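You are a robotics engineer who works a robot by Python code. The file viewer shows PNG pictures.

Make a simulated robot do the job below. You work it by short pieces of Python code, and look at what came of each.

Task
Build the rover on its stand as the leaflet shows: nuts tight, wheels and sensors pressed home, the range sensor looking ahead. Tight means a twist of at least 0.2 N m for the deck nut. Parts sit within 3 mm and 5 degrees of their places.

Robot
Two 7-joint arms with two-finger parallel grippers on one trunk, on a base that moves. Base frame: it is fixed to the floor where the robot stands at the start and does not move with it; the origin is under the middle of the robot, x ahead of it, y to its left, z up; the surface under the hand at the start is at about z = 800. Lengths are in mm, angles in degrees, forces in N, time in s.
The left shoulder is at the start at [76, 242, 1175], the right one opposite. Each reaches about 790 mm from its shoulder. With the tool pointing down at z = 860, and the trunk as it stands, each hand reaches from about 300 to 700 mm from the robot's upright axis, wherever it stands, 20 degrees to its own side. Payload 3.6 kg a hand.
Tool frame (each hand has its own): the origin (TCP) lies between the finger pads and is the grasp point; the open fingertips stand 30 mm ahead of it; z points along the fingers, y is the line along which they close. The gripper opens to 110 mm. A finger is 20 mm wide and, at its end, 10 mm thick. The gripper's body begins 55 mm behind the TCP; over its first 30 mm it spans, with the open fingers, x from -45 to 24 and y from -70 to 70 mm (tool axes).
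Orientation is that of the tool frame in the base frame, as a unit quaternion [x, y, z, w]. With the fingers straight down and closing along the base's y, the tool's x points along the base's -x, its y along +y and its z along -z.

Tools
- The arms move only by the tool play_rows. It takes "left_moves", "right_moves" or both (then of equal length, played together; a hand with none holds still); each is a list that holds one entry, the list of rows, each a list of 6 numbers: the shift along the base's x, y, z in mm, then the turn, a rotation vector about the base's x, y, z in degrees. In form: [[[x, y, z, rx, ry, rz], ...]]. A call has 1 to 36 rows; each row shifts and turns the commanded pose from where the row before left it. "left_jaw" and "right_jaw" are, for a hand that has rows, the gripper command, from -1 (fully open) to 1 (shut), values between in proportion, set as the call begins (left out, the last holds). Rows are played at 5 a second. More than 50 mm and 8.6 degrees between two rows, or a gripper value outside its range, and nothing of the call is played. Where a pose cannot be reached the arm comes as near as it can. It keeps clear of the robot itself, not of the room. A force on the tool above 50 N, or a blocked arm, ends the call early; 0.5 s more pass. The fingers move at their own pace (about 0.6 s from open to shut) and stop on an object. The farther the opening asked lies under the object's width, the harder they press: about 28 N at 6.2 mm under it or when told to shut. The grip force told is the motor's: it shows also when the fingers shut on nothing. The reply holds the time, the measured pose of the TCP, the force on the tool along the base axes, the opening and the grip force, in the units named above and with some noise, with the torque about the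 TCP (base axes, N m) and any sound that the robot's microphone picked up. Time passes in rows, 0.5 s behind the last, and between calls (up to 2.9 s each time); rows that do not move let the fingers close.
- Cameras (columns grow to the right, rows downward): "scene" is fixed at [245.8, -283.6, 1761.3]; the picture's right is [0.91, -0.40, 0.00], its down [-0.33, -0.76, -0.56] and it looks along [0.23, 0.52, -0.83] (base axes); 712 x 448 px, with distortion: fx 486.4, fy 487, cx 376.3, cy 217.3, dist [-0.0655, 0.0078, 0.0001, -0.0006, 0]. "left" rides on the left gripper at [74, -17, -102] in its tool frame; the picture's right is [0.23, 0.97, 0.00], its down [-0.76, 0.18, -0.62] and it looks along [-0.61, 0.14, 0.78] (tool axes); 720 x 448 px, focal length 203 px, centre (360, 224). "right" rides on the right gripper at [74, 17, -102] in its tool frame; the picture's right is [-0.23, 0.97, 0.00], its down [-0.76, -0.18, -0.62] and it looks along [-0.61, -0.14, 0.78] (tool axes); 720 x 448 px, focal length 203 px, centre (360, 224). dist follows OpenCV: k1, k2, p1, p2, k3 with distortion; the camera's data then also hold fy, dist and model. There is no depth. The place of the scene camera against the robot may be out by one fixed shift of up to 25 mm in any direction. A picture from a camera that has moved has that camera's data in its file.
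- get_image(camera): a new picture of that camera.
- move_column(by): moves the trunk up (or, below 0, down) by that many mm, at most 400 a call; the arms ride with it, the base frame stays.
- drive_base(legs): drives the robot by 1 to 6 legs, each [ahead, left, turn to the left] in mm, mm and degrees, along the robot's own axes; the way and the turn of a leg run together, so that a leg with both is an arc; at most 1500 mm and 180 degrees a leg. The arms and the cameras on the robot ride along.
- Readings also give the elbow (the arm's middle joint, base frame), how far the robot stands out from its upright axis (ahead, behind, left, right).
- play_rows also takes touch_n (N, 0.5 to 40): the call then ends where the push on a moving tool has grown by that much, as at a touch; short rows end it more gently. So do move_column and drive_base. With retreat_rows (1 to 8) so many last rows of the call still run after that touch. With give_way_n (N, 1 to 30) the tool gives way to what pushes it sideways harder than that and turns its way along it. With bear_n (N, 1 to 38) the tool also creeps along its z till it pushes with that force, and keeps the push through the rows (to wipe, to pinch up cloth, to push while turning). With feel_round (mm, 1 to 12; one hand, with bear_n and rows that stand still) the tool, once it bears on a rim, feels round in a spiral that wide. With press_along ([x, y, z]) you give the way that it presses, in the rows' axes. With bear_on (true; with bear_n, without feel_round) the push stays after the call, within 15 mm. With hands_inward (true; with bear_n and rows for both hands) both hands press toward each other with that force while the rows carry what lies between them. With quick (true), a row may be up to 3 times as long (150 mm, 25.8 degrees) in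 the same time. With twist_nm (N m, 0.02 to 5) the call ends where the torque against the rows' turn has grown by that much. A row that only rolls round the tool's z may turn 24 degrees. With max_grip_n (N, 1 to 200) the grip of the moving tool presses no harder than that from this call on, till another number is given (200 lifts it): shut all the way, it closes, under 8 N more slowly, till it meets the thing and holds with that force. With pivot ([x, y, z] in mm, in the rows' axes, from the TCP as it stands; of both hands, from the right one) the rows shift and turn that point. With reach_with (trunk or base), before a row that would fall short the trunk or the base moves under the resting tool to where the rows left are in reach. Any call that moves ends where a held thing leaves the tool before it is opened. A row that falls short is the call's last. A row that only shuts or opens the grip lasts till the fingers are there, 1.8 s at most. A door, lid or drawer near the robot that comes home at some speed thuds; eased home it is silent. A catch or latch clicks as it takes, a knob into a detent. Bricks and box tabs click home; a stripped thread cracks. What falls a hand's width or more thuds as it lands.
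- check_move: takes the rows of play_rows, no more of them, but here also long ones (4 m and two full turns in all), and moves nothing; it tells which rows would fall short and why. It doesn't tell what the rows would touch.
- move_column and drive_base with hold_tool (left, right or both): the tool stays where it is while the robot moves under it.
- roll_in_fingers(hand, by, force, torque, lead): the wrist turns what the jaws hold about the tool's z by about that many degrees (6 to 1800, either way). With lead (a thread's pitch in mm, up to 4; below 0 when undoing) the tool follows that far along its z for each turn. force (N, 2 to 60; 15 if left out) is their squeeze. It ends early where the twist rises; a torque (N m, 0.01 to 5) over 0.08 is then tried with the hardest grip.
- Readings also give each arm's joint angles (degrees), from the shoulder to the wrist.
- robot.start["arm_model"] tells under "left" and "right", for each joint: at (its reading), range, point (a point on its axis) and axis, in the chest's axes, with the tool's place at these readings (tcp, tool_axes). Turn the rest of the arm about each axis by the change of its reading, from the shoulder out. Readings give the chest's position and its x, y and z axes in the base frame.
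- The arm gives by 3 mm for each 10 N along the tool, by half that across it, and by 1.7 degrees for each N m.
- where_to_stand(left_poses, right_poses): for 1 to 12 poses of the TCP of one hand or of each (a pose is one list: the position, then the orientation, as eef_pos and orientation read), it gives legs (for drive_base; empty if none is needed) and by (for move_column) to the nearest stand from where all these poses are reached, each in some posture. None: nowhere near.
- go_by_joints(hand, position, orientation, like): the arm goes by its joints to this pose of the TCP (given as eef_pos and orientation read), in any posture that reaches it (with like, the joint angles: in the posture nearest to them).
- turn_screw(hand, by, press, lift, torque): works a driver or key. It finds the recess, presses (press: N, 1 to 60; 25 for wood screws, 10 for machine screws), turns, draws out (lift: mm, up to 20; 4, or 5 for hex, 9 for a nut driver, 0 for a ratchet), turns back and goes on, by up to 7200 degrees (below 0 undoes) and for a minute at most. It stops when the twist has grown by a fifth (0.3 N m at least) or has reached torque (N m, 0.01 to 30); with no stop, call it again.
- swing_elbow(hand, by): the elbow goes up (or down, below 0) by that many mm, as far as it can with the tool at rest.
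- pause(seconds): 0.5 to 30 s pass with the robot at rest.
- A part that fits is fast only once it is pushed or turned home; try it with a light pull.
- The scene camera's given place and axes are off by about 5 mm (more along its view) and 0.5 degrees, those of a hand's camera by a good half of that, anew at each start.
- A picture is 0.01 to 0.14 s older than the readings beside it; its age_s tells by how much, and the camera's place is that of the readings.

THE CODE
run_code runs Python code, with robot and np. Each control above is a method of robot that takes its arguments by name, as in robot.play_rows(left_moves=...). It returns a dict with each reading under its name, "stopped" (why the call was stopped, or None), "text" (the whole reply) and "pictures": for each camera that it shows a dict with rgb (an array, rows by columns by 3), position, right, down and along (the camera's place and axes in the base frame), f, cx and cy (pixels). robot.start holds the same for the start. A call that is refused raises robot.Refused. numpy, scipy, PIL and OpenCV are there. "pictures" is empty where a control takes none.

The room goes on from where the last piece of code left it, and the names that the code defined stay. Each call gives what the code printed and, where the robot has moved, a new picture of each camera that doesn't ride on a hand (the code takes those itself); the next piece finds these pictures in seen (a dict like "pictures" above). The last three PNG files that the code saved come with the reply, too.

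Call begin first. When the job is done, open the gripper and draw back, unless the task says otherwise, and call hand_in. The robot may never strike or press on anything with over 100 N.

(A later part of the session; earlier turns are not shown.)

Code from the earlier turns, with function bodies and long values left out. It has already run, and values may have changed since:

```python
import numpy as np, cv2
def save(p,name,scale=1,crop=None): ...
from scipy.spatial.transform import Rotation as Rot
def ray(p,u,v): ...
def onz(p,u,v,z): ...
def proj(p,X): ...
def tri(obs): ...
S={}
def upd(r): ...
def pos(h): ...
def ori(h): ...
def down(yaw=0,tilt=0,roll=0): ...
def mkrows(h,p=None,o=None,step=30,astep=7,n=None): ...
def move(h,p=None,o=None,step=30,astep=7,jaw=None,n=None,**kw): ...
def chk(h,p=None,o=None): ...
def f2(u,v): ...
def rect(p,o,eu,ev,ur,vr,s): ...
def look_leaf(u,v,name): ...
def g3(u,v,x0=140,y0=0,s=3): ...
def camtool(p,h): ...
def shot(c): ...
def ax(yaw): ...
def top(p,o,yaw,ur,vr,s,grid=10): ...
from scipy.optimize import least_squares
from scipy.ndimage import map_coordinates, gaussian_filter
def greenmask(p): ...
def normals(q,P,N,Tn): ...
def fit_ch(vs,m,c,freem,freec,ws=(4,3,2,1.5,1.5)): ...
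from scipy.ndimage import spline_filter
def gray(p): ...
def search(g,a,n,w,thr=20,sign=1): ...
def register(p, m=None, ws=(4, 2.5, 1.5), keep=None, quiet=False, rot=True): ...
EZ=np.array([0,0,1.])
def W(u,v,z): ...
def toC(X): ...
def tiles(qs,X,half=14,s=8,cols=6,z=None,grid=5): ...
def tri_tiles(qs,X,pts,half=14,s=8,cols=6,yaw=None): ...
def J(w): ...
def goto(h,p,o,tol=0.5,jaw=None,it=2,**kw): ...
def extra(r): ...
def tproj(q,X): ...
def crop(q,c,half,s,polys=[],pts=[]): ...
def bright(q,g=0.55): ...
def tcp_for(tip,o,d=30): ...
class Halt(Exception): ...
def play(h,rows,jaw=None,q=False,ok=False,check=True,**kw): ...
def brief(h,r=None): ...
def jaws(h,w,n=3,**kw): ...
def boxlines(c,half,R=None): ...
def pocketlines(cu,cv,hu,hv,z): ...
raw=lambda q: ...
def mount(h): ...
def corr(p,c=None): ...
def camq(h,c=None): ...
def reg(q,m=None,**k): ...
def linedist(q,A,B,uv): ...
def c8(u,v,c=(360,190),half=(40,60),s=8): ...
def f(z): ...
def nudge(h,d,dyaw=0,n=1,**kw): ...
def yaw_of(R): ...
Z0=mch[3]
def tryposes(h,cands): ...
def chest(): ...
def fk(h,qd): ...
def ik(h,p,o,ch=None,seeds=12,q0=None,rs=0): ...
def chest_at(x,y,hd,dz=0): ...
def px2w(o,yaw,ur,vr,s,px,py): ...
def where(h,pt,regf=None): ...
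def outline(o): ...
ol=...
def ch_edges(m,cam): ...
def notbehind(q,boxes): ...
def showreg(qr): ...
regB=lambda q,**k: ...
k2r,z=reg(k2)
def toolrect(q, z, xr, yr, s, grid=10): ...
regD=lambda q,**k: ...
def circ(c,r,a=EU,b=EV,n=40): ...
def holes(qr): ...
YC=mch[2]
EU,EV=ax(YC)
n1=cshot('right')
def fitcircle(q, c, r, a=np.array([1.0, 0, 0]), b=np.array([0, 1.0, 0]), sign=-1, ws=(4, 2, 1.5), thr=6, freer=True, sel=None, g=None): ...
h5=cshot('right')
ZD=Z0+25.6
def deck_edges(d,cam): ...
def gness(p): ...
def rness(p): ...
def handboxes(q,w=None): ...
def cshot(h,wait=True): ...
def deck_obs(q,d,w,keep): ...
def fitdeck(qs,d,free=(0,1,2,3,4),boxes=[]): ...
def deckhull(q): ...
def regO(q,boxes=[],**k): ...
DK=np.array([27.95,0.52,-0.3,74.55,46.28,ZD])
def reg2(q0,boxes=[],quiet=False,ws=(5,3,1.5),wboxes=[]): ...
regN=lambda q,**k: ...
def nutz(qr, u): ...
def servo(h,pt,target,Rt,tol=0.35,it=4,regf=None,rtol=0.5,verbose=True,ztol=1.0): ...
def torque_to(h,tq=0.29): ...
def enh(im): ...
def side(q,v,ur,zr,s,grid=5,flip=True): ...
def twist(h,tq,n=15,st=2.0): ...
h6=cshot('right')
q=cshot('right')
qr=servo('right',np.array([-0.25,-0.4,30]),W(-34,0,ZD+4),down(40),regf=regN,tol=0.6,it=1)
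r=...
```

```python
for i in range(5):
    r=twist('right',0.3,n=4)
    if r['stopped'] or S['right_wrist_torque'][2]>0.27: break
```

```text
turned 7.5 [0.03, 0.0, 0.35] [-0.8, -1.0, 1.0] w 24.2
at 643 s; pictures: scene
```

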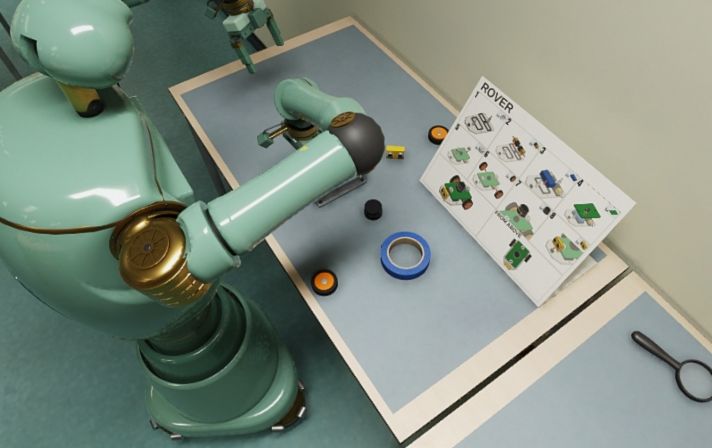

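```python
upd(robot.pause(seconds=1)); brief('right')
jaws('right',42)
move('right',pos('right')+[0,0,35],step=10)
move('right',W(90.5,0,950),down(80),step=20)
WB=[((90.5,0,ZD+7.5),[14,14,7.5]),((-34.3,0,ZD+7.5),[14,14,7.5])]
qr=servo('right',np.array([-0.25,-0.4,30]),W(90.5,0,ZD+22),down(80),regf=regN,tol=0.8,it=1)
qr=servo('right',np.array([-0.25,-0.4,30]),W(90.5,0,ZD+4),down(80),regf=regN,tol=0.6,it=2)
jaws('right',0,max_grip_n=200)
for i in range(8):
    r=twist('right',0.5,n=4)
    if r['stopped'] or S['right_wrist_torque'][2]>0.29: break
upd(robot.pause(seconds=1)); brief('right')
```

```text
right t 644.0 pos [405.8 438.4 914.5] ytr [15.87 -0.1   0.13] F [-0.5, -0.7, -0.1] T [0.11, 0.07, 0.08] w 24.1 g 27.8 
right t 645.0 pos [405.6 438.3 914.9] ytr [15.74 -0.    0.  ] F [-1.0, -0.4, -0.3] T [0.0, 0.0, 0.0] w 42.4 g 0.0 
right t 646.2 pos [406.5 437.1 950.7] ytr [15.74 -0.    0.  ] F [0.2, -0.4, -0.4] T [0.01, -0.05, 0.01] w 42.4 g 0.1 
right t 648.6 pos [530.7 461.8 949.6] ytr [80.18  0.15  0.18] F [-0.7, -0.1, 0.7] T [0.02, -0.04, -0.01] w 42.4 g 0.1 
reg [-0.21  0.65  0.65 -0.02  0.06  0.41] n 38 16 rms 0.17
  err uvz [ -1.64  -1.57 -17.14] rot [-0.22 -0.12 -0.43]
reg [-0.24  2.3   1.88 -0.04 -0.    0.43] n 38 13 rms 0.15
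  err uvz [ 0.19 -0.3   0.46] rot [0.07 0.32 0.04]
right t 650.4 pos [528.8 458.7 930.7] ytr [79.54  0.03 -0.32] F [0.1, -0.8, -1.5] T [0.01, 0.03, -0.02] w 42.4 g 0.0 
reg [-0.22  2.22  1.83 -0.02  0.    0.42] n 39 13 rms 0.15
  err uvz [  0.19  -0.2  -17.59] rot [0.04 0.32 0.04]
reg [-0.61  2.75  0.32 -0.05 -0.02  0.5 ] n 38 11 rms 0.18
  err uvz [-0.33 -0.56  0.41] rot [ 0.03 -0.14  0.05]
reg [-0.28  1.78 -0.04 -0.04 -0.02  0.48] n 39 12 rms 0.15
  err uvz [ 0.51  0.29 -0.53] rot [ 0.03 -0.14  0.07]
right t 653.5 pos [528.9 458.5 915.6] ytr [79.45 -0.01  0.16] F [0.4, 0.7, 0.0] T [0.0, -0.02, 0.01] w 42.4 g 0.0 
right t 654.5 pos [529.1 457.6 916.5] ytr [79.38  0.16  0.01] F [2.2, 2.4, 0.2] T [0.01, 0.01, 0.02] w 24.8 g 28.3 
  turned 7.4 [0.02, -0.09, 0.15] [1.7, -0.5, -0.2] w 24.4
  turned 8.0 [0.12, 0.01, 0.22] [3.3, 0.5, 1.2] w 24.4
  turned 7.5 [-0.01, -0.01, 0.37] [2.1, 1.2, 0.3] w 24.4
right t 658.7 pos [528.8 459.7 914.3] ytr [56.05 -0.11 -0.2 ] F [2.8, 0.2, 0.5] T [-0.06, -0.09, 0.07] w 24.4 g 27.9
at 659 s; pictures: scene
```

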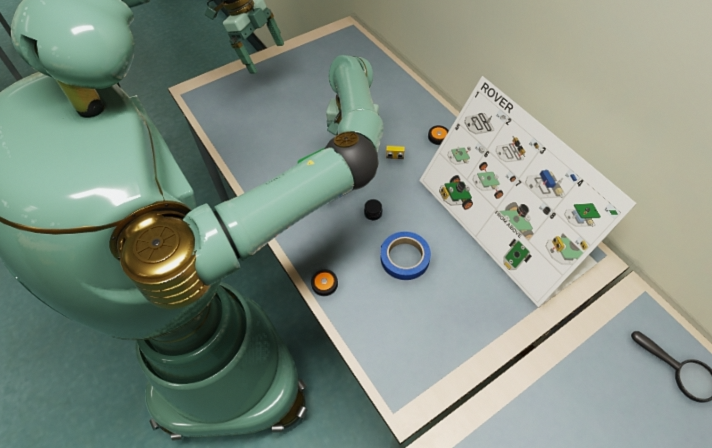

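```python
jaws('right',42)
move('right',pos('right')+[0,0,60],step=12)
move('right',[420,220,960],down(30),step=35,jaw=J(90))
w0=cshot('right')
move('right',[380,205,930],down(30),step=35)
w1=cshot('right'); save(top(w1,[345,195,816],0,(-50,50),(-50,50),8),'a.png')
for yaw in (-60,-90,-120,-150,-180,150,120):
    o=down(yaw,25); p=tcp_for([345,195,807],o)
    print(yaw,[(round(a),b.round().tolist(),round(e[2])) for a,b,e in ik('right',p,o,seeds=10)][:4])
```

```text
right t 659.6 pos [528.8 458.9 915.1] ytr [55.44 -0.2   0.36] F [0.1, -0.2, 0.6] T [0.01, 0.02, -0.02] w 42.7 g 0.0 
right t 661.0 pos [529.4 458.4 975.2] ytr [55.44 -0.1   0.31] F [0.1, 1.2, 0.7] T [-0.02, 0.0, 0.0] w 42.7 g 0.0 
right t 663.1 pos [420.2 220.8 958.9] ytr [30.13  0.25  0.05] F [-0.4, 0.5, -0.6] T [0.0, 0.01, -0.01] w 90.4 g 0.0 
right t 664.5 pos [381.3 205.4 928.6] ytr [30.13  0.38 -0.34] F [-1.3, -0.1, 0.6] T [0.0, 0.0, 0.0] w 90.4 g 0.1 
-60 [(10, [-6.0, -13.0, -21.0, 133.0, 15.0, -150.0, 128.0], 879), (1, [87.0, 31.0, -119.0, 133.0, -163.0, 121.0, -41.0], 1108), (0, [58.0, 38.0, -89.0, 133.0, 149.0, 164.0, -91.0], 1005), (0, [-9.0, -23.0, -17.0, 133.0, 77.0, 133.0, -171.0], 899)]
-90 [(4, [77.0, 35.0, -103.0, 125.0, -160.0, 131.0, -32.0], 1071), (0, [59.0, 36.0, -84.0, 125.0, 163.0, 164.0, -66.0], 1007)]
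-120 [(26, [89.0, 36.0, -113.0, 118.0, -131.0, 108.0, 2.0], 1120), (11, [71.0, 39.0, -93.0, 118.0, -153.0, 131.0, -14.0], 1055), (8, [57.0, 38.0, -76.0, 118.0, 134.0, -156.0, -83.0], 1005)]
-150 [(29, [58.0, 43.0, -74.0, 115.0, 128.0, -135.0, -78.0], 1021), (29, [84.0, 43.0, -105.0, 115.0, -124.0, 104.0, 21.0], 1105)]
-180 [(28, [47.0, 48.0, -60.0, 116.0, 125.0, -127.0, -63.0], 1007), (1, [-65.0, 146.0, 33.0, 116.0, -79.0, 55.0, 50.0], 1226)]
150 [(24, [24.0, 44.0, -31.0, 120.0, 121.0, -132.0, -41.0], 958), (24, [37.0, 55.0, -50.0, 120.0, -135.0, 110.0, 59.0], 1012), (4, [-60.0, 143.0, 23.0, 120.0, -67.0, 35.0, 72.0], 1245), (2, [113.0, 47.0, -145.0, 120.0, -84.0, 48.0, 77.0], 1208)]
120 [(17, [9.0, 43.0, -16.0, 127.0, 109.0, -121.0, -25.0], 944), (17, [28.0, 63.0, -45.0, 127.0, -129.0, 89.0, 95.0], 1031), (9, [5.0, 24.0, -3.0, 127.0, 122.0, -155.0, -10.0], 891), (3, [112.0, 59.0, -144.0, 127.0, -98.0, 39.0, 115.0], 1193)]
at 665 s; pictures: scene, a.png
```

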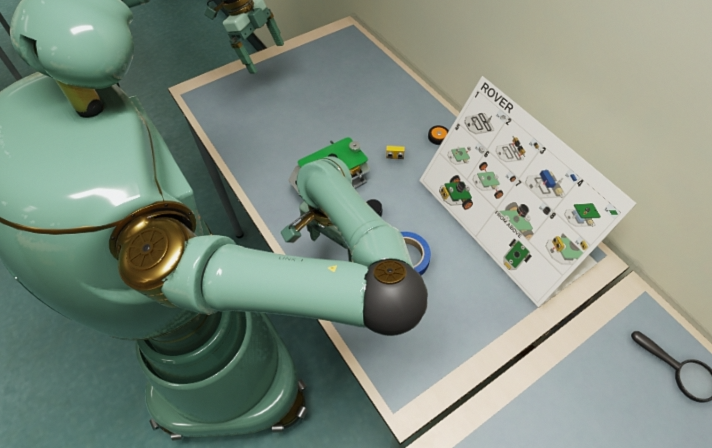

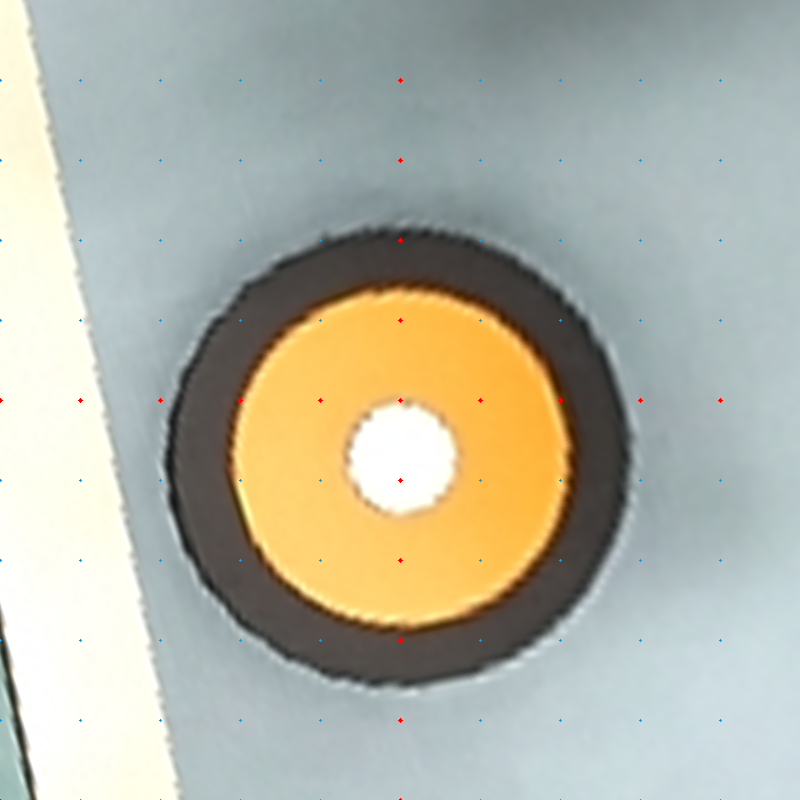

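```python
C0,r0=fitcircle(w0,[345,188,816],21.3,ws=(6,3,1.5)); C1,r1=fitcircle(w1,[345,188,816],21.3)
print(tri([(q,*proj(q,C)[0]) for q,C in((w0,C0),(w1,C1))]))
move('right',[440,60,1060],down(0),step=40)
sol=ik('right',[440,60,1040],down(-60),q0=[105,65,-115,120,-115,95,-80],seeds=1); print(sol)
r=upd(robot.go_by_joints(hand='right',position=[440,60,1040],orientation=[float(x) for x in down(-60).as_quat()],like=[float(x) for x in sol[0][1]])); extra(r); brief('right'); print(S['right_joint angles'])
```

```text
circle [344.53 186.3  816.  ] r 20.93 n 48 rms 0.14
circle [345.04 187.85 816.  ] r 20.92 n 48 rms 0.15
(array([344.31, 187.13, 821.26]), [0.64, 0.64])
right t 666.6 pos [ 437.    61.2 1060.9] ytr [ 0.34 -0.11  0.69] F [0.0, 1.1, -0.7] T [-0.01, 0.03, 0.01] w 90.4 g 0.0 
[(np.float64(18.852614518573162), array([ 111.79,   79.65,  -93.21,  125.15, -122.9 ,  118.87, -103.07]), array([ 260.82, -164.47, 1194.07]))]
right t 672.3 pos [ 438.5   59.5 1040.2] ytr [-60.1   -0.14  -0.21] F [-1.4, 0.3, 0.0] T [0.01, -0.01, -0.01] w 90.4 g 0.0 
[114.7, 79.6, -94.8, 125.4, -122.2, 119.8, -103.1]
at 672 s; pictures: scene
```

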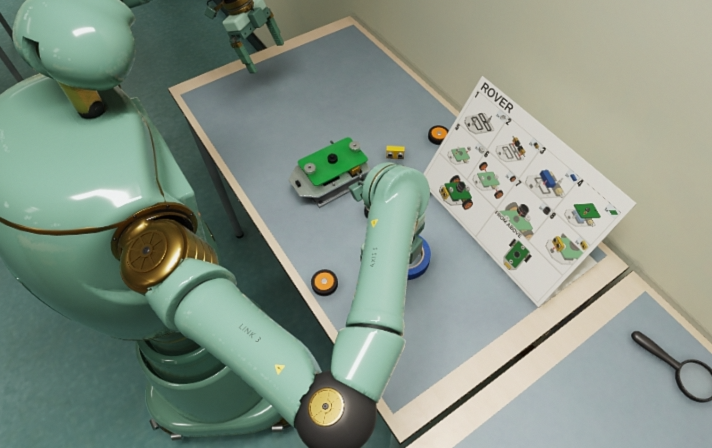

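```python
ow=down(-135,25)
move('right',[400,200,960],down(-135,10),step=35)
move('right',tcp_for([344.8,187.5,850],ow),ow,step=25)
w2=cshot('right'); C2,r2=fitcircle(w2,[345,188,816],21,ws=(8,4,2,1.5))
Xw,e=tri([(q,*proj(q,C)[0]) for q,C in((w0,C0),(w1,C1),(w2,C2))]); print(Xw,e)
EX,EY=np.array([1.,0,0]),np.array([0,1.,0])
save(crop(bright(w2),proj(w2,Xw)[0],(70,55),8,[(proj(w2,circ([Xw[0],Xw[1],z],r)),(255,0,0)) for z,r in((Xw[2],29),(800.6,29),(Xw[2],21))]),'a.png')
```

```text
right t 674.9 pos [401.3 200.9 959.5] ytr [-135.09    9.84    0.4 ] F [-0.1, -0.8, -0.1] T [-0.03, -0.04, 0.02] w 90.4 g 0.0 
right t 676.2 pos [354.2 197.4 878.4] ytr [-134.92   25.47   -0.44] F [0.3, 0.8, 1.1] T [0.01, -0.02, -0.01] w 90.4 g 0.1 
circle [344.07 187.78 816.  ] r 21.10 n 48 rms 0.15
[344.6  187.37 816.41] [1.06, 0.59, 0.66]
at 677 s; pictures: scene, a.png
```

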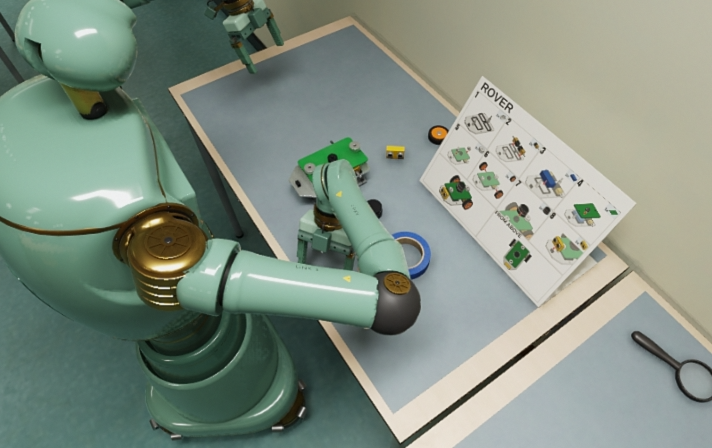

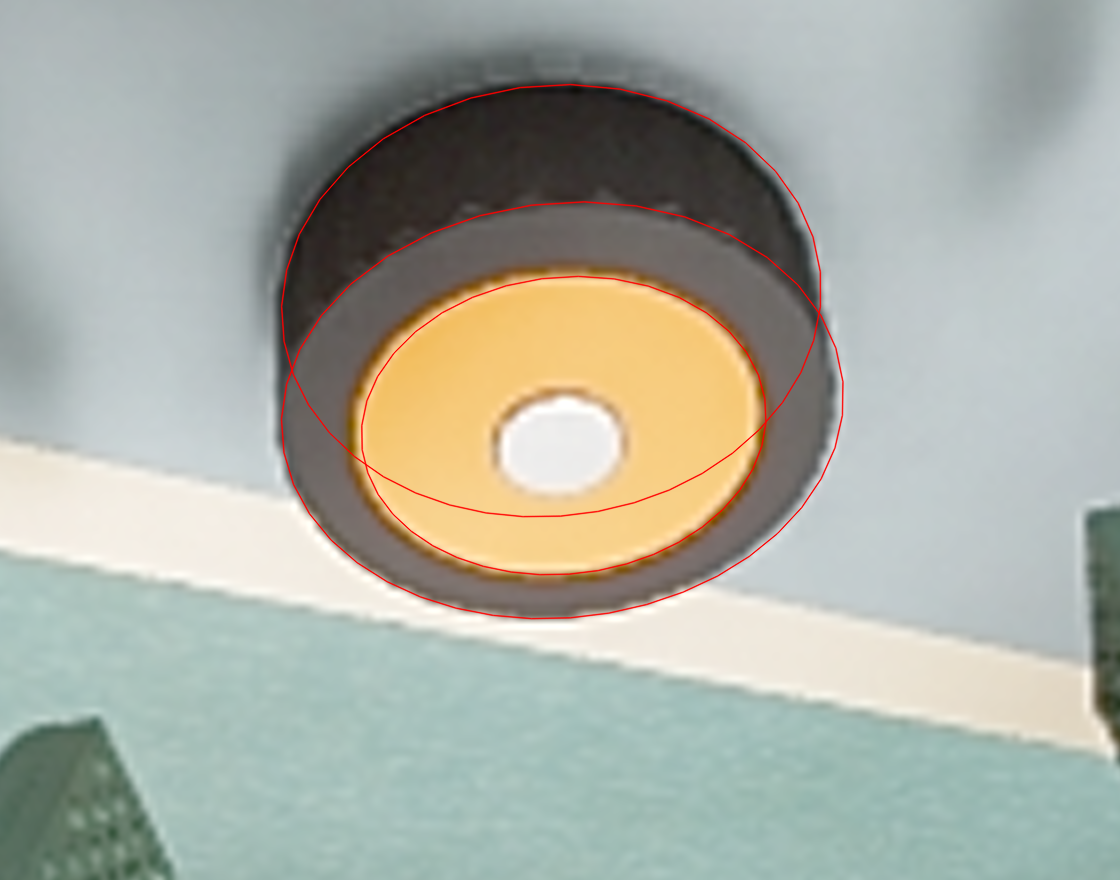

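```python
fw=ax(-135)[0]
tg=tcp_for(np.array([344.3,187.6,806.3])+4*fw,ow)
move('right',tg+[0,0,20],ow,step=12,jaw=J(76))
goto('right',tg+[0,0,8],ow,step=6,it=1)
play('right',[[0,0,-1,0,0,0]]*13,touch_n=2.5,ok=True)
nudge('right',[0,0,1.8])
jaws('right',0,max_grip_n=200)
gW=cshot('right'); brief('right')
move('right',pos('right')+[0,0,40],step=8)
gW2=cshot('right')
def fitwheel(q,c0,ax0,free_axis=True):
    # wheel in the tool frame: c = centre of the outer face, axis = from the outer face to the hole side
    cq=camq(q['hand']); cq['rgb']=q['rgb']
    a=q['rgb'].astype(float); g=spline_filter(gaussian_filter(a[...,0],0.6),3,mode='nearest')
    t=np.linspace(0,2*np.pi,60,endpoint=False)[:,None]
    def mk(z):
        Rr=Rot.from_rotvec([z[3],z[4],0],degrees=True); n=Rr.apply(ax0); b=Rr.apply([0,1,0]); a_=np.cross(b,n)
        N=np.cos(t)*a_+np.sin(t)*b; return z[:3]+21.0*N,N,-np.sin(t)*a_+np.cos(t)*b,n
    z=np.r_[c0,0,0]
    for w in(6,3,1.5):
        P,N,T,_=mk(z); p,n=normals(cq,P,N,T); e,ok=search(g,p,n,w,thr=8,sign=-1)
        s=least_squares(lambda z:np.r_[((proj(cq,mk(z)[0])-e)*n).sum(1)[ok],z[3:]*(0.15 if free_axis else 10)],z,loss='soft_l1',f_scale=.3); z=s.x
    print('wheel',z,'n',ok.sum(),'rms %.2f'%(np.median(abs(s.fun))*1.48)); return z[:3],mk(z)[3]
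def wheel_lines(c,n):
    b=np.cross(n,[1,0,0]); b/=np.linalg.norm(b); a=np.cross(b,n)
    return [circ(c,21,a,b),circ(c,29,a,b),circ(c+16*n,29,a,b)]
ax0=gW['rot'].inv().apply([0,0,-1]); c0=gW['rot'].inv().apply(np.array([344.3,187.6,816.4])-gW['tcp']); print(c0,ax0)
fitwheel(gW,c0,ax0); wc,wn=fitwheel(gW2,c0,ax0)
save(crop(bright(gW2),(360,190),(70,60),8,[(tproj(gW2,l),(255,0,0)) for l in wheel_lines(wc,wn)]),'a.png')
```

```text
right t 677.6 pos [351.1 194.7 853.6] ytr [-135.12   25.21    0.21] F [-0.1, 0.9, 0.2] T [-0.01, -0.01, 0.02] w 76.2 g 0.1 
right t 679.2 pos [350.5 193.3 842.2] ytr [-135.09   25.16    0.1 ] F [-0.1, -0.8, -0.2] T [0.0, -0.02, 0.03] w 76.2 g 0.1 
   > stopped in row 12 (right hand): the force on the tool changed by as much as was asked; the commanded pose now lies on the row's line, as far along as the tool got
right t 682.0 pos [350.2 193.5 831.3] ytr [-135.05   25.22   -0.06] F [-0.6, -0.2, 0.8] T [-0.02, 0.03, -0.01] w 76.1 g 0.1 STOP
right t 682.5 pos [351.7 193.6 833.4] ytr [-135.09   25.16    0.1 ] F [0.5, -0.3, -0.1] T [0.0, 0.0, -0.01] w 76.2 g 0.1 
right t 683.5 pos [350.7 195.2 832.4] ytr [-135.19   25.28    0.08] F [-0.3, -0.2, 1.8] T [-0.02, 0.02, 0.0] w 55.4 g 28.3 
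right t 684.0 pos [350.8 195.2 832.4] ytr [-135.19   25.28    0.08] F [-1.3, -1.2, 0.9] T [-0.04, -0.03, 0.01] w 55.4 g 27.8 
right t 685.4 pos [352.1 195.7 873. ] ytr [-135.09   25.16    0.1 ] F [0.1, 0.4, 0.0] T [0.02, 0.01, 0.0] w 55.4 g 28.4 
[-2.18  0.79 18.73] [ 0.43 -0.    0.9 ]
wheel [-1.18 -0.16 18.58  0.12 -0.62] n 60 rms 0.14
wheel [-1.19 -0.18 18.62  0.1  -0.58] n 60 rms 0.12
at 686 s; pictures: scene, a.png
```

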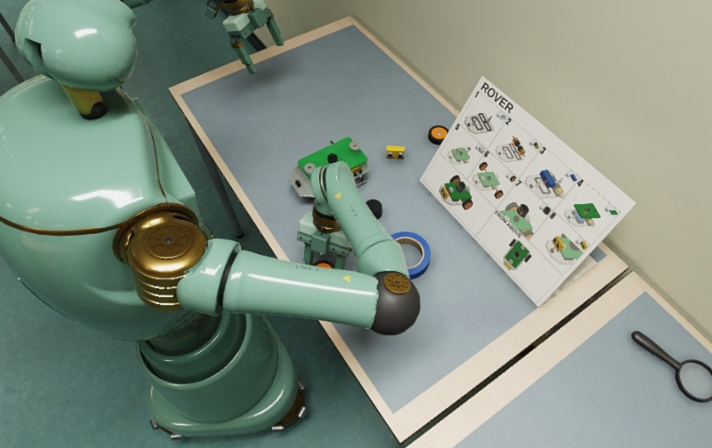

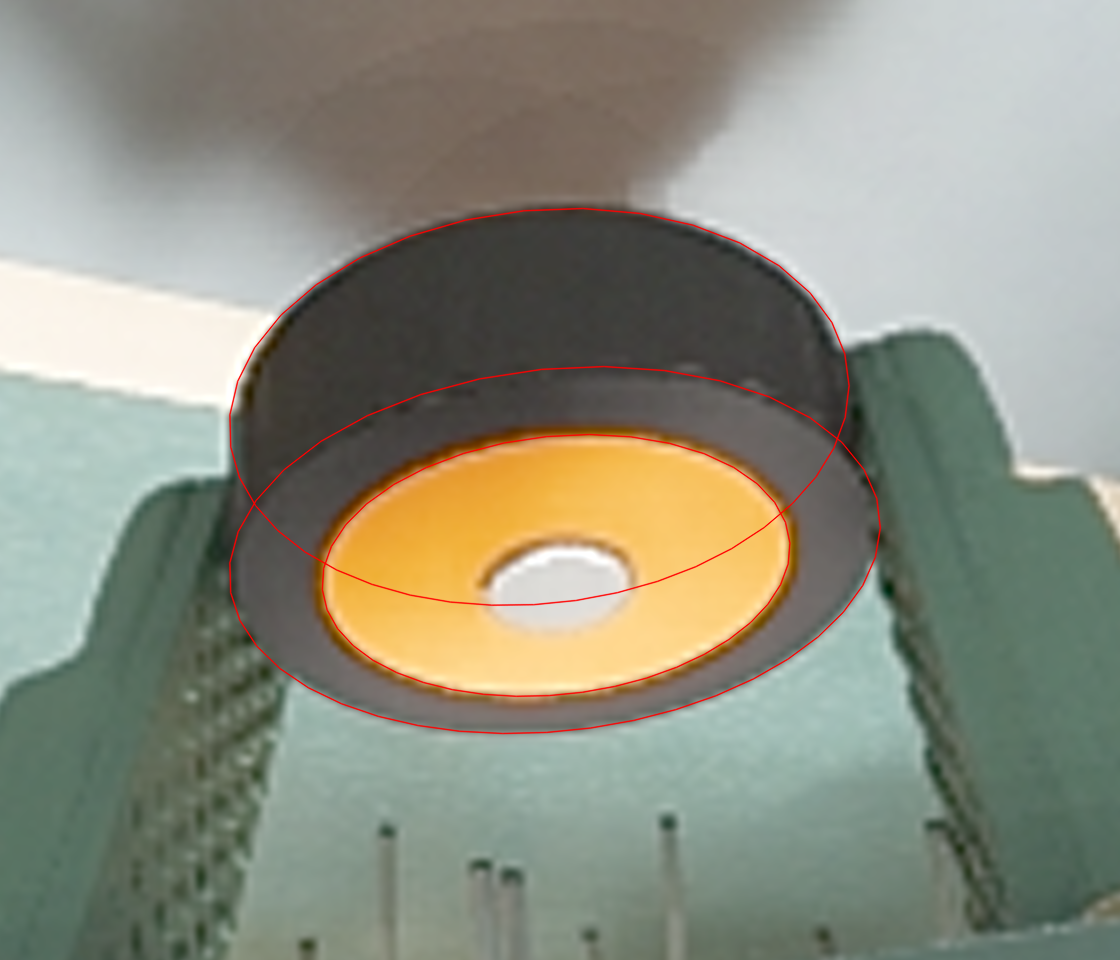

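```python
wn=ax0*0.5+wn*0.5; wn/=np.linalg.norm(wn); wm=wc+16*wn
def wheel_ori(side,wn):
    o=down(YC+90*side,-65); want=-side*EV; have=o.apply(wn)
    ax_=np.cross(have,want); return Rot.from_rotvec(ax_/np.linalg.norm(ax_)*np.arcsin(np.linalg.norm(ax_)))*o
oR=wheel_ori(-1,wn)
ZS=Z0+11
move('right',pos('right')+[30,0,90],ow,step=20)
move('right',W(50,-190,960),oR,step=25,astep=6)
print(S['right_joint angles'],S['right_elbow'])
move('right',W(62.4,-115,ZS+30)-oR.apply(wm),oR,step=15)
h7=cshot('right'); print(S['right_joint angles'],S['right_elbow'])
wbox=[(wc+8*wn,[30,30,19])]
regW=lambda q,**k: reg2(q,wbox,**k)
qr,z=regW(h7)
save(crop(qr,(360,140),(220,140),3,[(proj(qr,circ(W(62.4,v,ZS),2.5,EU,EZ)),(255,255,0)) for v in(-50,-70)],[(a,(255,0,0)) for a in proj(qr,np.vstack([deck_edges(DK,qr['position'])[0],outline(ol)[0]]))]),'b.png')
```

```text
right t 687.3 pos [383.1 195.3 965.6] ytr [-135.06   24.87   -0.03] F [0.4, -0.5, -0.3] T [0.0, -0.01, 0.0] w 55.4 g 28.2 
right t 691.4 pos [524.3 266.5 958.1] ytr [-79.06 -65.4    0.37] F [0.6, -1.0, -0.8] T [0.03, 0.01, -0.02] w 55.4 g 28.1 
[59.3, 54.1, -58.3, 93.7, -69.8, 69.2, -94.3] [333.4, -88.2, 1050.2]
right t 692.9 pos [529.4 311.4 904.9] ytr [-79.49 -64.71  -0.55] F [0.6, -0.5, -0.6] T [-0.02, -0.01, 0.02] w 55.4 g 27.8 
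[57.8, 45.2, -61.4, 86.8, -73.0, 65.7, -95.5] [345.7, -47.4, 1023.4]
reg [-0.2  -0.3   2.79  0.14  0.    0.02] n 37 9 rms 0.26
at 693 s; pictures: scene, b.png
```

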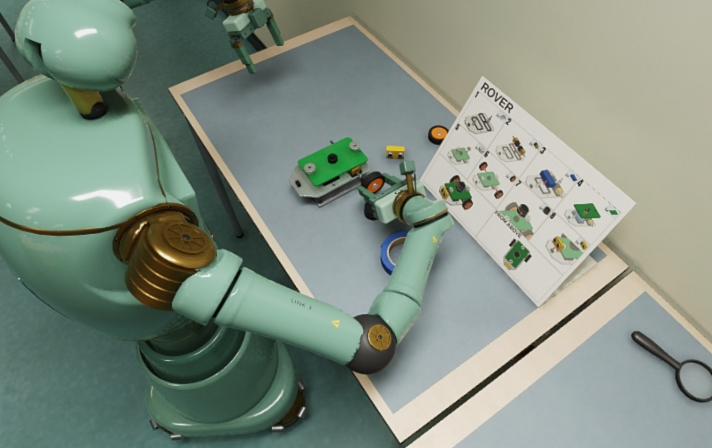

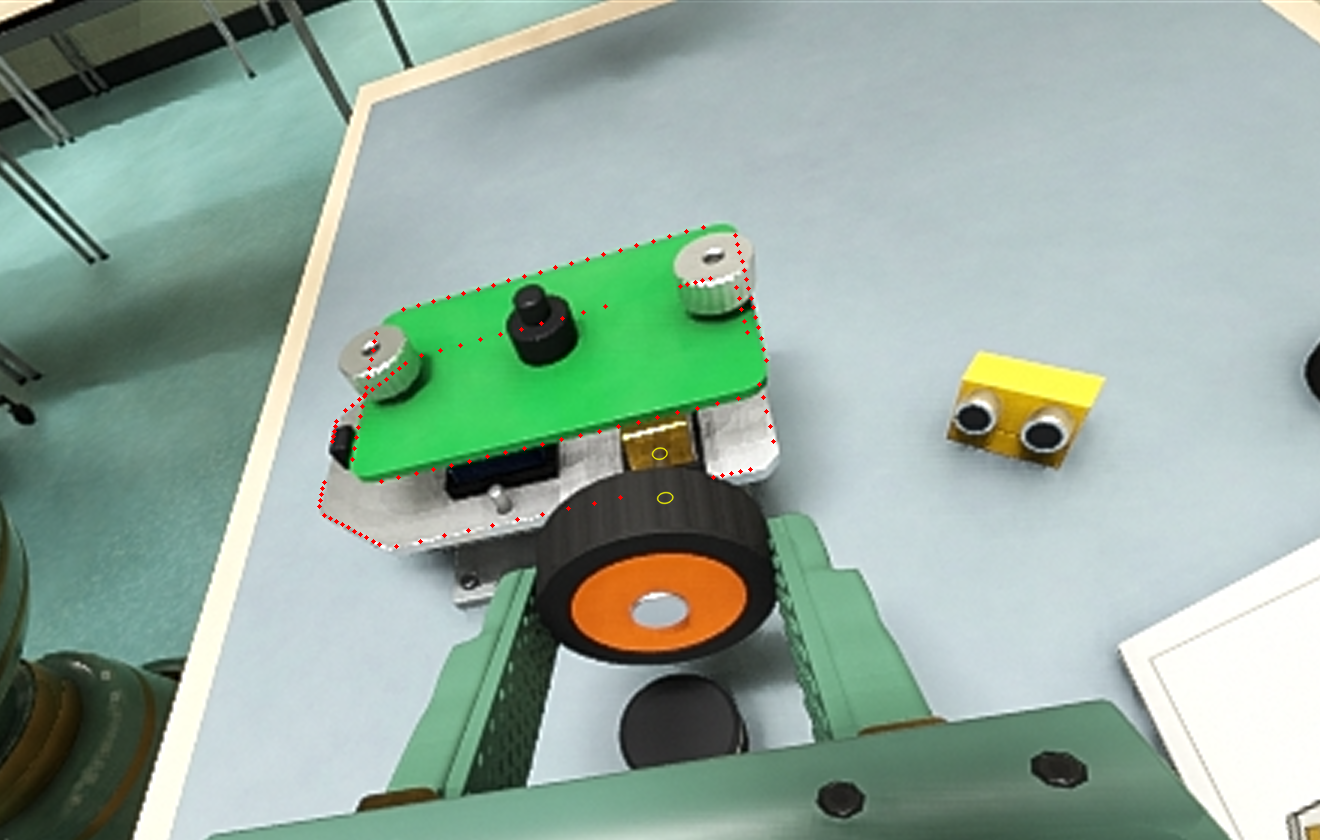

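```python
qr=servo('right',wm,W(62.4,-120,ZS+3),oR,regf=regW,it=1)
h8r=qr
olds=[regN(h5,quiet=True)[0],regN(h6,quiet=True)[0],regN(n1,quiet=True)[0]]
ims=[crop(bright(q,0.8),proj(q,W(62.4,-66,ZS))[0],(22,22),8,[(proj(q,circ(W(62.4,v,ZS),2.5,EU,EZ)),(255,0,0)) for v in(-70,)]) for q in [h8r,olds[1],olds[2],k2r]]
save(np.hstack(ims),'a.png')
save(crop(qr,(360,160),(120,90),5,[],[(a,(255,0,0)) for a in proj(qr,np.vstack([deck_edges(DK,qr['position'])[0],outline(ol)[0]]))]),'b.png')
```

```text
reg [-0.32 -0.2   2.71  0.09 -0.    0.04] n 37 9 rms 0.21
  err uvz [  1.18  -4.4  -28.  ] rot [ 0.25 -0.17 -0.17]
reg [-0.41 -0.1   1.17  0.05  0.01  0.12] n 31 20 rms 0.23
  err uvz [ 0.07 -0.93  0.68] rot [ 0.29 -0.18 -0.25]
right t 695.8 pos [531.  307.4 876.8] ytr [-79.49 -64.71  -0.55] F [0.0, -0.1, 0.2] T [-0.01, -0.01, -0.02] w 55.4 g 28.2
at 696 s; pictures: scene, a.png, b.png
```

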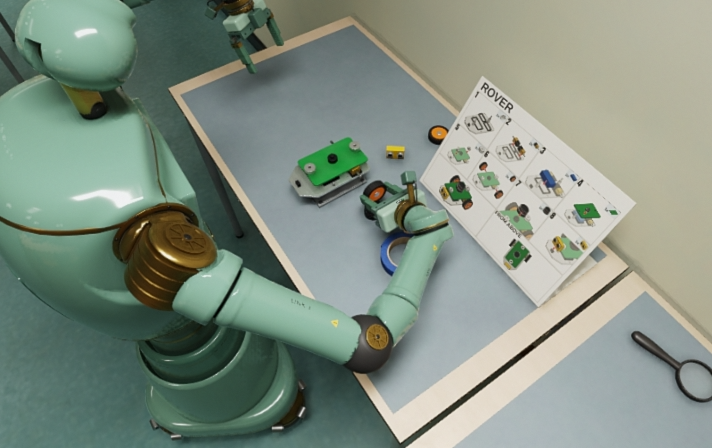

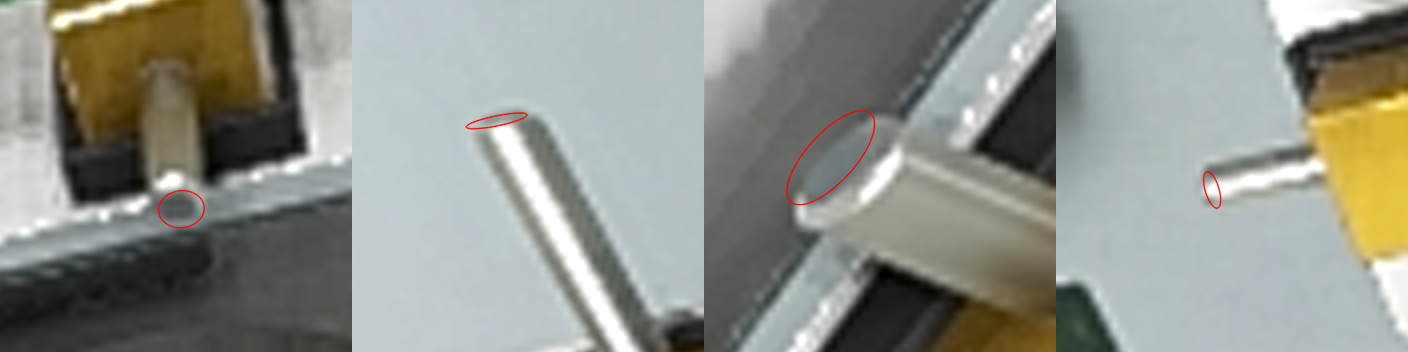

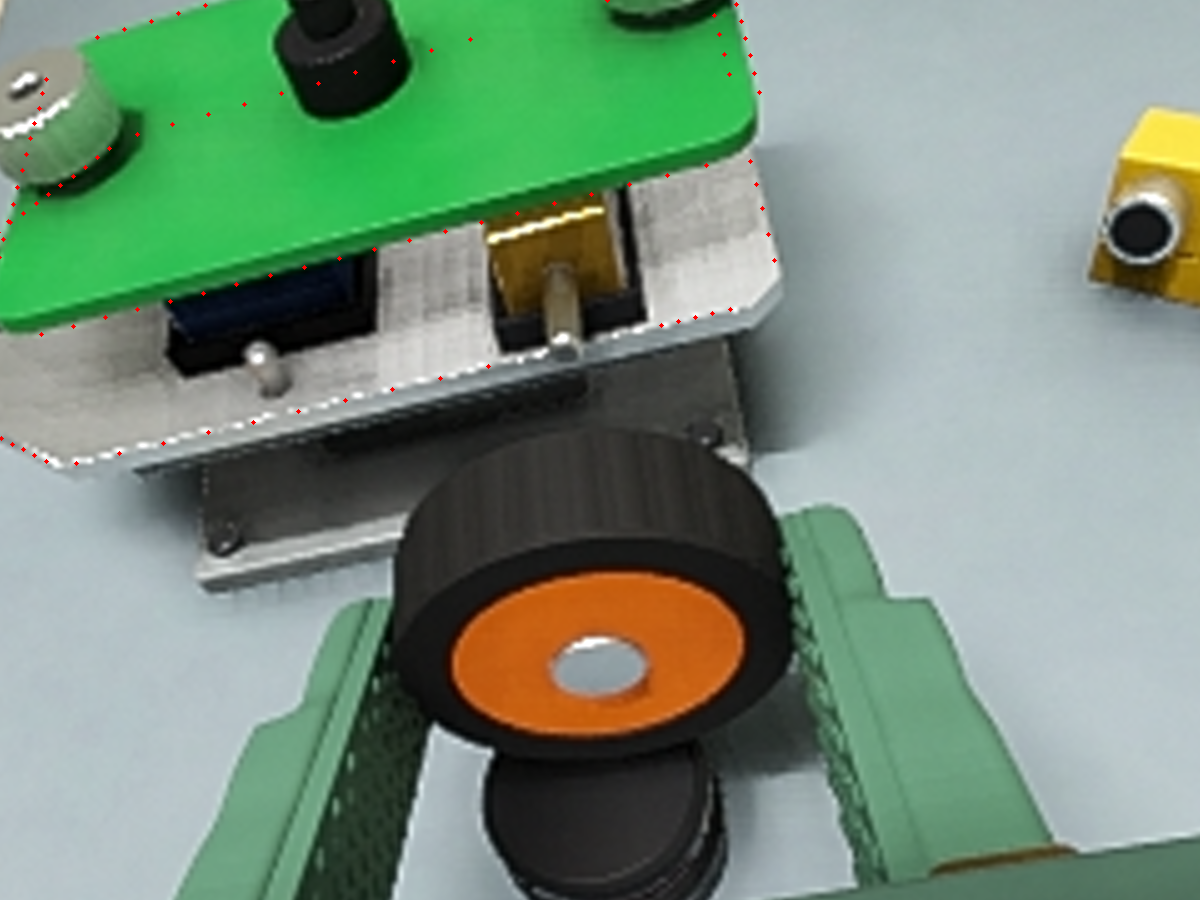

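```python
def cpx(q,X,half,s,px,py):
    c=proj(q,X)[0]; return (q,int(c[0]-half)+px/s,int(c[1]-half)+py/s)
Xc=W(62.4,-66,ZS)
obs=[cpx(h8r,Xc,22,8,175,206),cpx(olds[1],Xc,22,8,505-352,121),cpx(k2r,Xc,22,8,1212-1056,187)]
X,e=tri(obs); print(toC(X),e)
X2,e=tri(obs+[cpx(olds[2],Xc,22,8,848-704,172)]); print(toC(X2),e)
st=toC(X); print(fitwheel(h8r,wc,wn))
qr=servo('right',wm,W(st[0],-80,st[2]),oR,regf=regW,it=1)
qr=servo('right',wm,W(st[0],-73.5,st[2]),oR,regf=regW,it=3,tol=0.6,ztol=0.4)
save(crop(qr,(360,160),(120,90),5,[],[(a,(255,0,0)) for a in proj(qr,np.vstack([deck_edges(DK,qr['position'])[0],outline(ol)[0]]))]),'b.png')
```

```text
[ 61.79 -69.71 866.66] [0.08, 0.22, 0.16]
[ 62.01 -69.47 866.84] [0.29, 0.58, 0.21, 1.04]
wheel [-1.3  -0.19 18.76  0.06 -0.28] n 60 rms 0.09
(array([-1.3 , -0.19, 18.76]), array([ 0.42, -0.  ,  0.91]))
reg [-0.36 -0.07  1.14  0.06  0.01  0.13] n 31 20 rms 0.31
  err uvz [-0.59 39.14 -2.02] rot [ 0.27 -0.19 -0.25]
reg [ 0.45 -0.81  0.99  0.04  0.01  0.48] n 40 14 rms 0.32
  err uvz [-0.97 -0.18 -0.09] rot [-0.14 -0.05 -0.11]
right t 698.5 pos [522.4 346.3 874.7] ytr [-79.55 -65.13  -0.06] F [0.2, -0.8, -0.6] T [-0.04, 0.01, -0.04] w 55.4 g 27.6 
reg [ 0.32 -0.59  0.92  0.    0.    0.36] n 35 15 rms 0.29
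  err uvz [-0.79  6.28 -0.08] rot [-0.11 -0.05  0.02]
reg [-0.63  0.09  1.09  0.03 -0.    0.32] n 27 13 rms 0.31
  err uvz [ 0.53  0.38 -0.62] rot [-0.13 -0.04  0.05]
reg [-0.03 -1.24  2.36  0.06 -0.    0.18] n 29 15 rms 0.36
  err uvz [ 0.15  0.69 -0.15] rot [-0.16 -0.05  0.19]
reg [ 0.11 -1.42  2.48  0.07  0.    0.02] n 31 14 rms 0.36
  err uvz [ 0.28  1.08 -0.16] rot [-0.17 -0.05  0.35]
right t 702.0 pos [521.1 352.2 873.3] ytr [-79.55 -65.13  -0.06] F [-0.2, 0.1, -0.2] T [-0.03, 0.0, -0.02] w 55.4 g 27.8
at 702 s; pictures: scene, b.png
```

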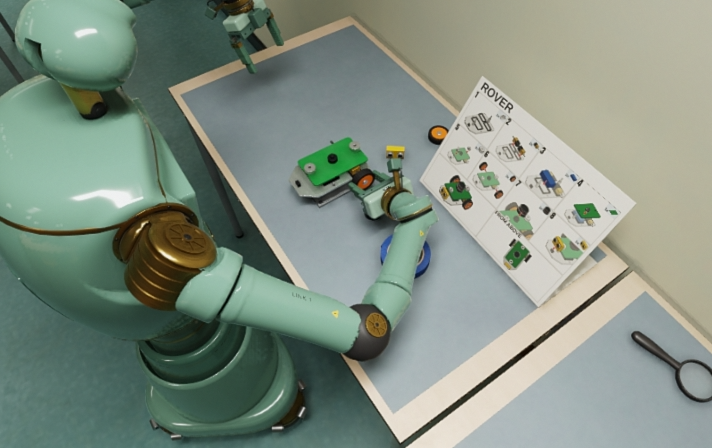

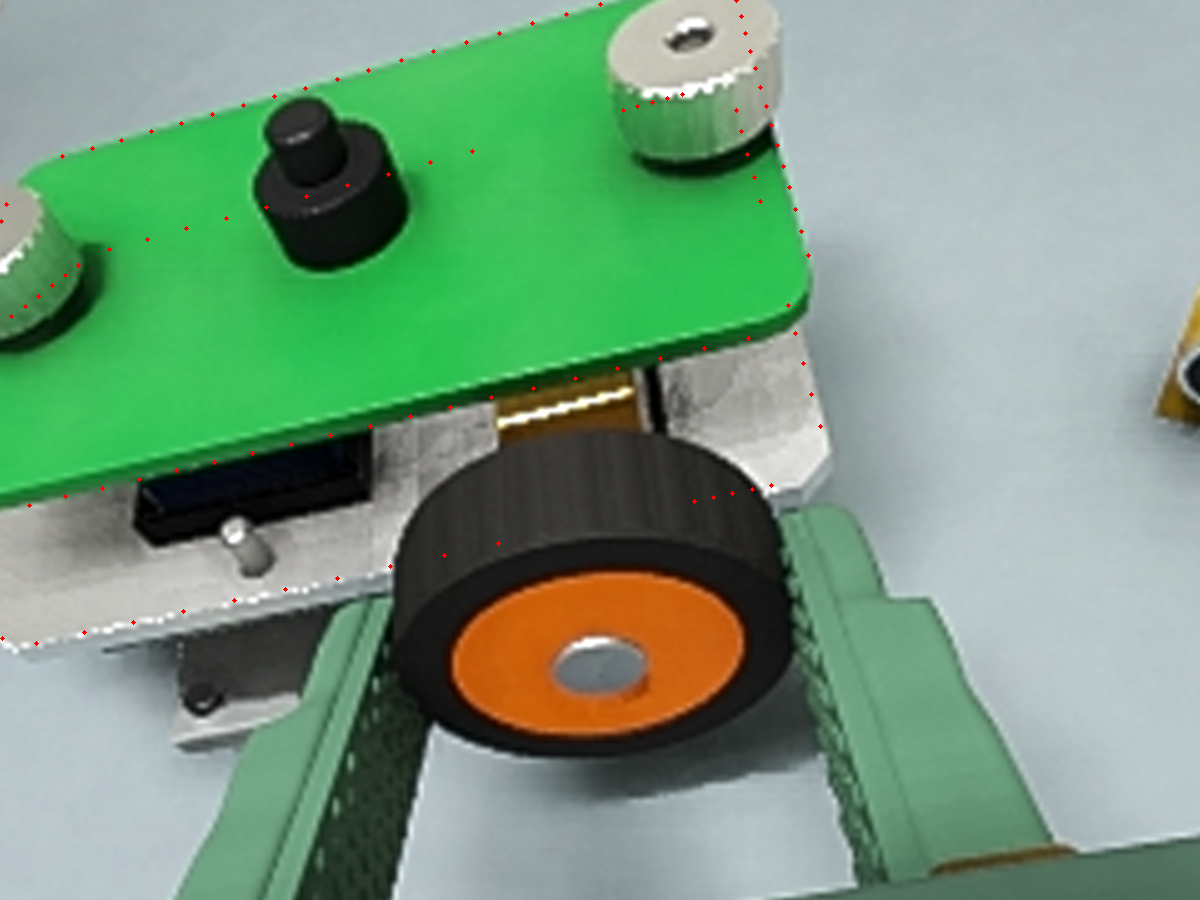

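```python
r=play('right',[list(np.r_[EV*1.0,0,0,0])]*18,touch_n=4,ok=True)
qr,X=where('right',wm,regW); fitwheel(qr,wc,wn)
save(crop(qr,(360,160),(120,90),5),'b.png')
```

```text
> heard: snap
   > stopped in row 18 (right hand): the force on the tool changed by as much as was asked; the commanded pose now lies on the row's line, as far along as the tool got
right t 706.0 pos [517.5 368.3 875.8] ytr [-78.52 -65.19   1.08] F [1.3, 1.5, 1.2] T [0.08, 0.02, -0.04] w 55.4 g 27.3 STOP
reg [ 1.14 -1.45 -0.51  0.02 -0.01  0.09] n 32 6 rms 0.11
part at [ 62.15 -58.36 866.44]
wheel [-1.34 -0.18 18.82  0.1  -0.3 ] n 60 rms 0.11
at 707 s; pictures: scene, b.png
```

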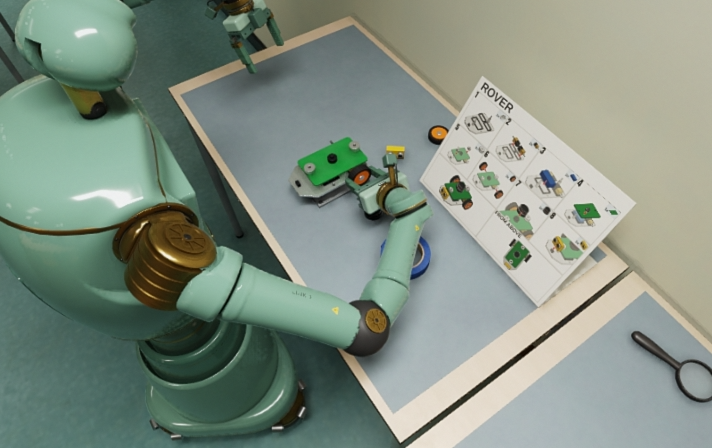

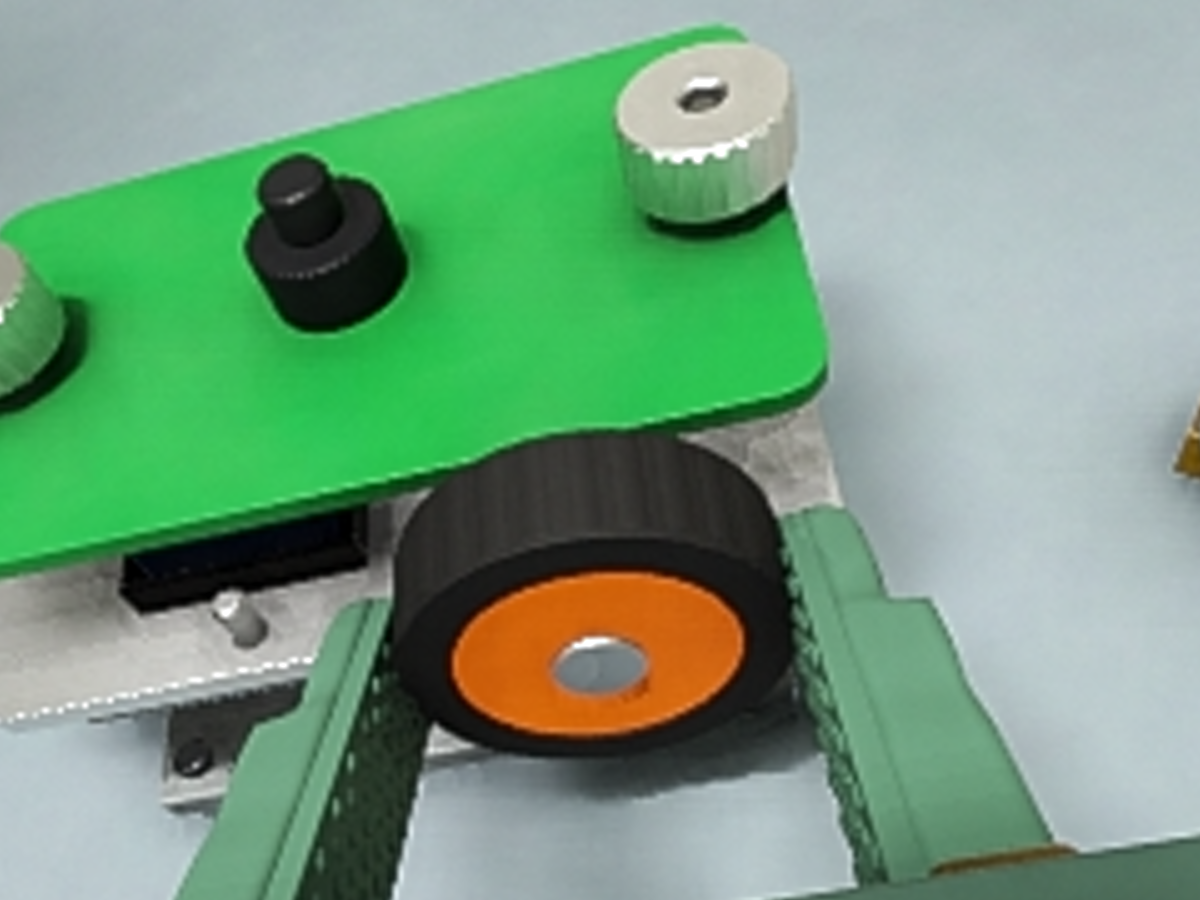

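```python
r=play('right',[list(np.r_[EV*0.5,0,0,0])]*12,touch_n=12,ok=True)
qr,X=where('right',wm,regW); print(fitwheel(qr,wc,wn))
r=play('right',[list(np.r_[-EV*0.4,0,0,0])]*12,touch_n=4,ok=True)
qr,X=where('right',wm,regW); print(fitwheel(qr,wc,wn))
```

```text
right t 709.2 pos [518.  368.1 874.5] ytr [-78.57 -64.91   0.73] F [0.8, -8.4, 2.9] T [0.02, 0.01, 0.08] w 55.4 g 28.2 
reg [ 1.04 -0.52  0.85  0.21  0.01 -0.24] n 34 6 rms 0.15
part at [ 62.28 -57.81 866.16]
wheel [-1.31 -0.19 18.77  0.05 -0.3 ] n 60 rms 0.14
(array([-1.31, -0.19, 18.77]), array([ 0.42, -0.  ,  0.91]))
right t 712.3 pos [517.9 368.  874.4] ytr [-78.63 -65.13   0.9 ] F [2.5, -0.6, 1.2] T [0.03, -0.03, -0.05] w 55.4 g 28.1 
reg [ 1.01 -0.57  0.87  0.02  0.02 -0.26] n 32 6 rms 0.17
part at [ 62.19 -57.97 866.36]
wheel [-1.28 -0.19 18.73  0.07 -0.29] n 60 rms 0.13
(array([-1.28, -0.19, 18.73]), array([ 0.42, -0.  ,  0.91]))
at 713 s; pictures: scene
```

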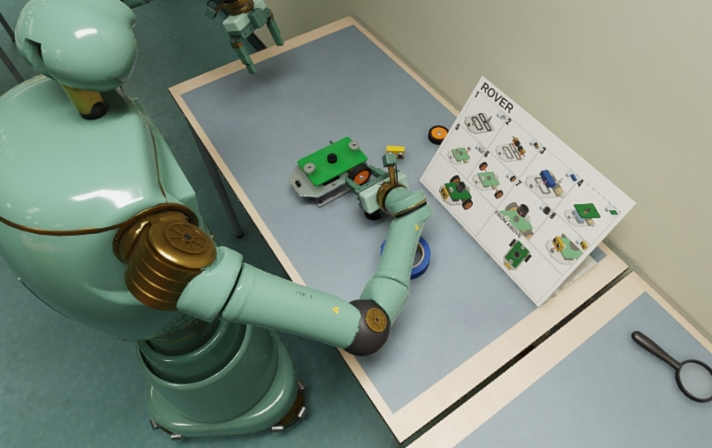

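```python
r=play('right',[list(np.r_[-EV*0.4,0,0,0])]*9+[[0]*6]*2,touch_n=5,ok=True)
qr,X=where('right',wm,regW)
r=play('right',[list(np.r_[EV*0.6,0,0,0])]*24+[[0]*6]*2,touch_n=19,ok=True)
qr,X=where('right',wm,regW); print(fitwheel(qr,wc,wn)); brief('right')
```

```text
right t 715.2 pos [518.  366.1 875.2] ytr [-78.73 -65.2    0.76] F [0.9, 3.1, 2.2] T [0.13, 0.06, -0.1] w 55.4 g 27.8 
reg [ 0.98 -0.22  0.27  0.04 -0.    0.03] n 33 6 rms 0.22
part at [ 62.22 -59.33 866.61]
   > stopped in row 24 (right hand): the force on the tool changed by as much as was asked; the commanded pose now lies on the row's line, as far along as the tool got
right t 721.0 pos [517.9 369.4 875. ] ytr [-78.48 -64.84   0.87] F [1.5, -5.8, 1.5] T [0.04, 0.02, 0.11] w 55.4 g 27.9 STOP
reg [ 1.74 -2.08  0.62  0.04  0.02 -0.52] n 35 5 rms 0.21
part at [ 62.27 -58.45 866.54]
wheel [-1.31 -0.19 18.77  0.05 -0.28] n 60 rms 0.10
(array([-1.31, -0.19, 18.77]), array([ 0.42, -0.  ,  0.91]))
right t 721.5 pos [517.6 369.3 875. ] ytr [-78.8  -64.85   0.67] F [1.6, -2.9, 2.4] T [0.02, -0.01, -0.01] w 55.4 g 28.4
at 721 s; pictures: scene
```

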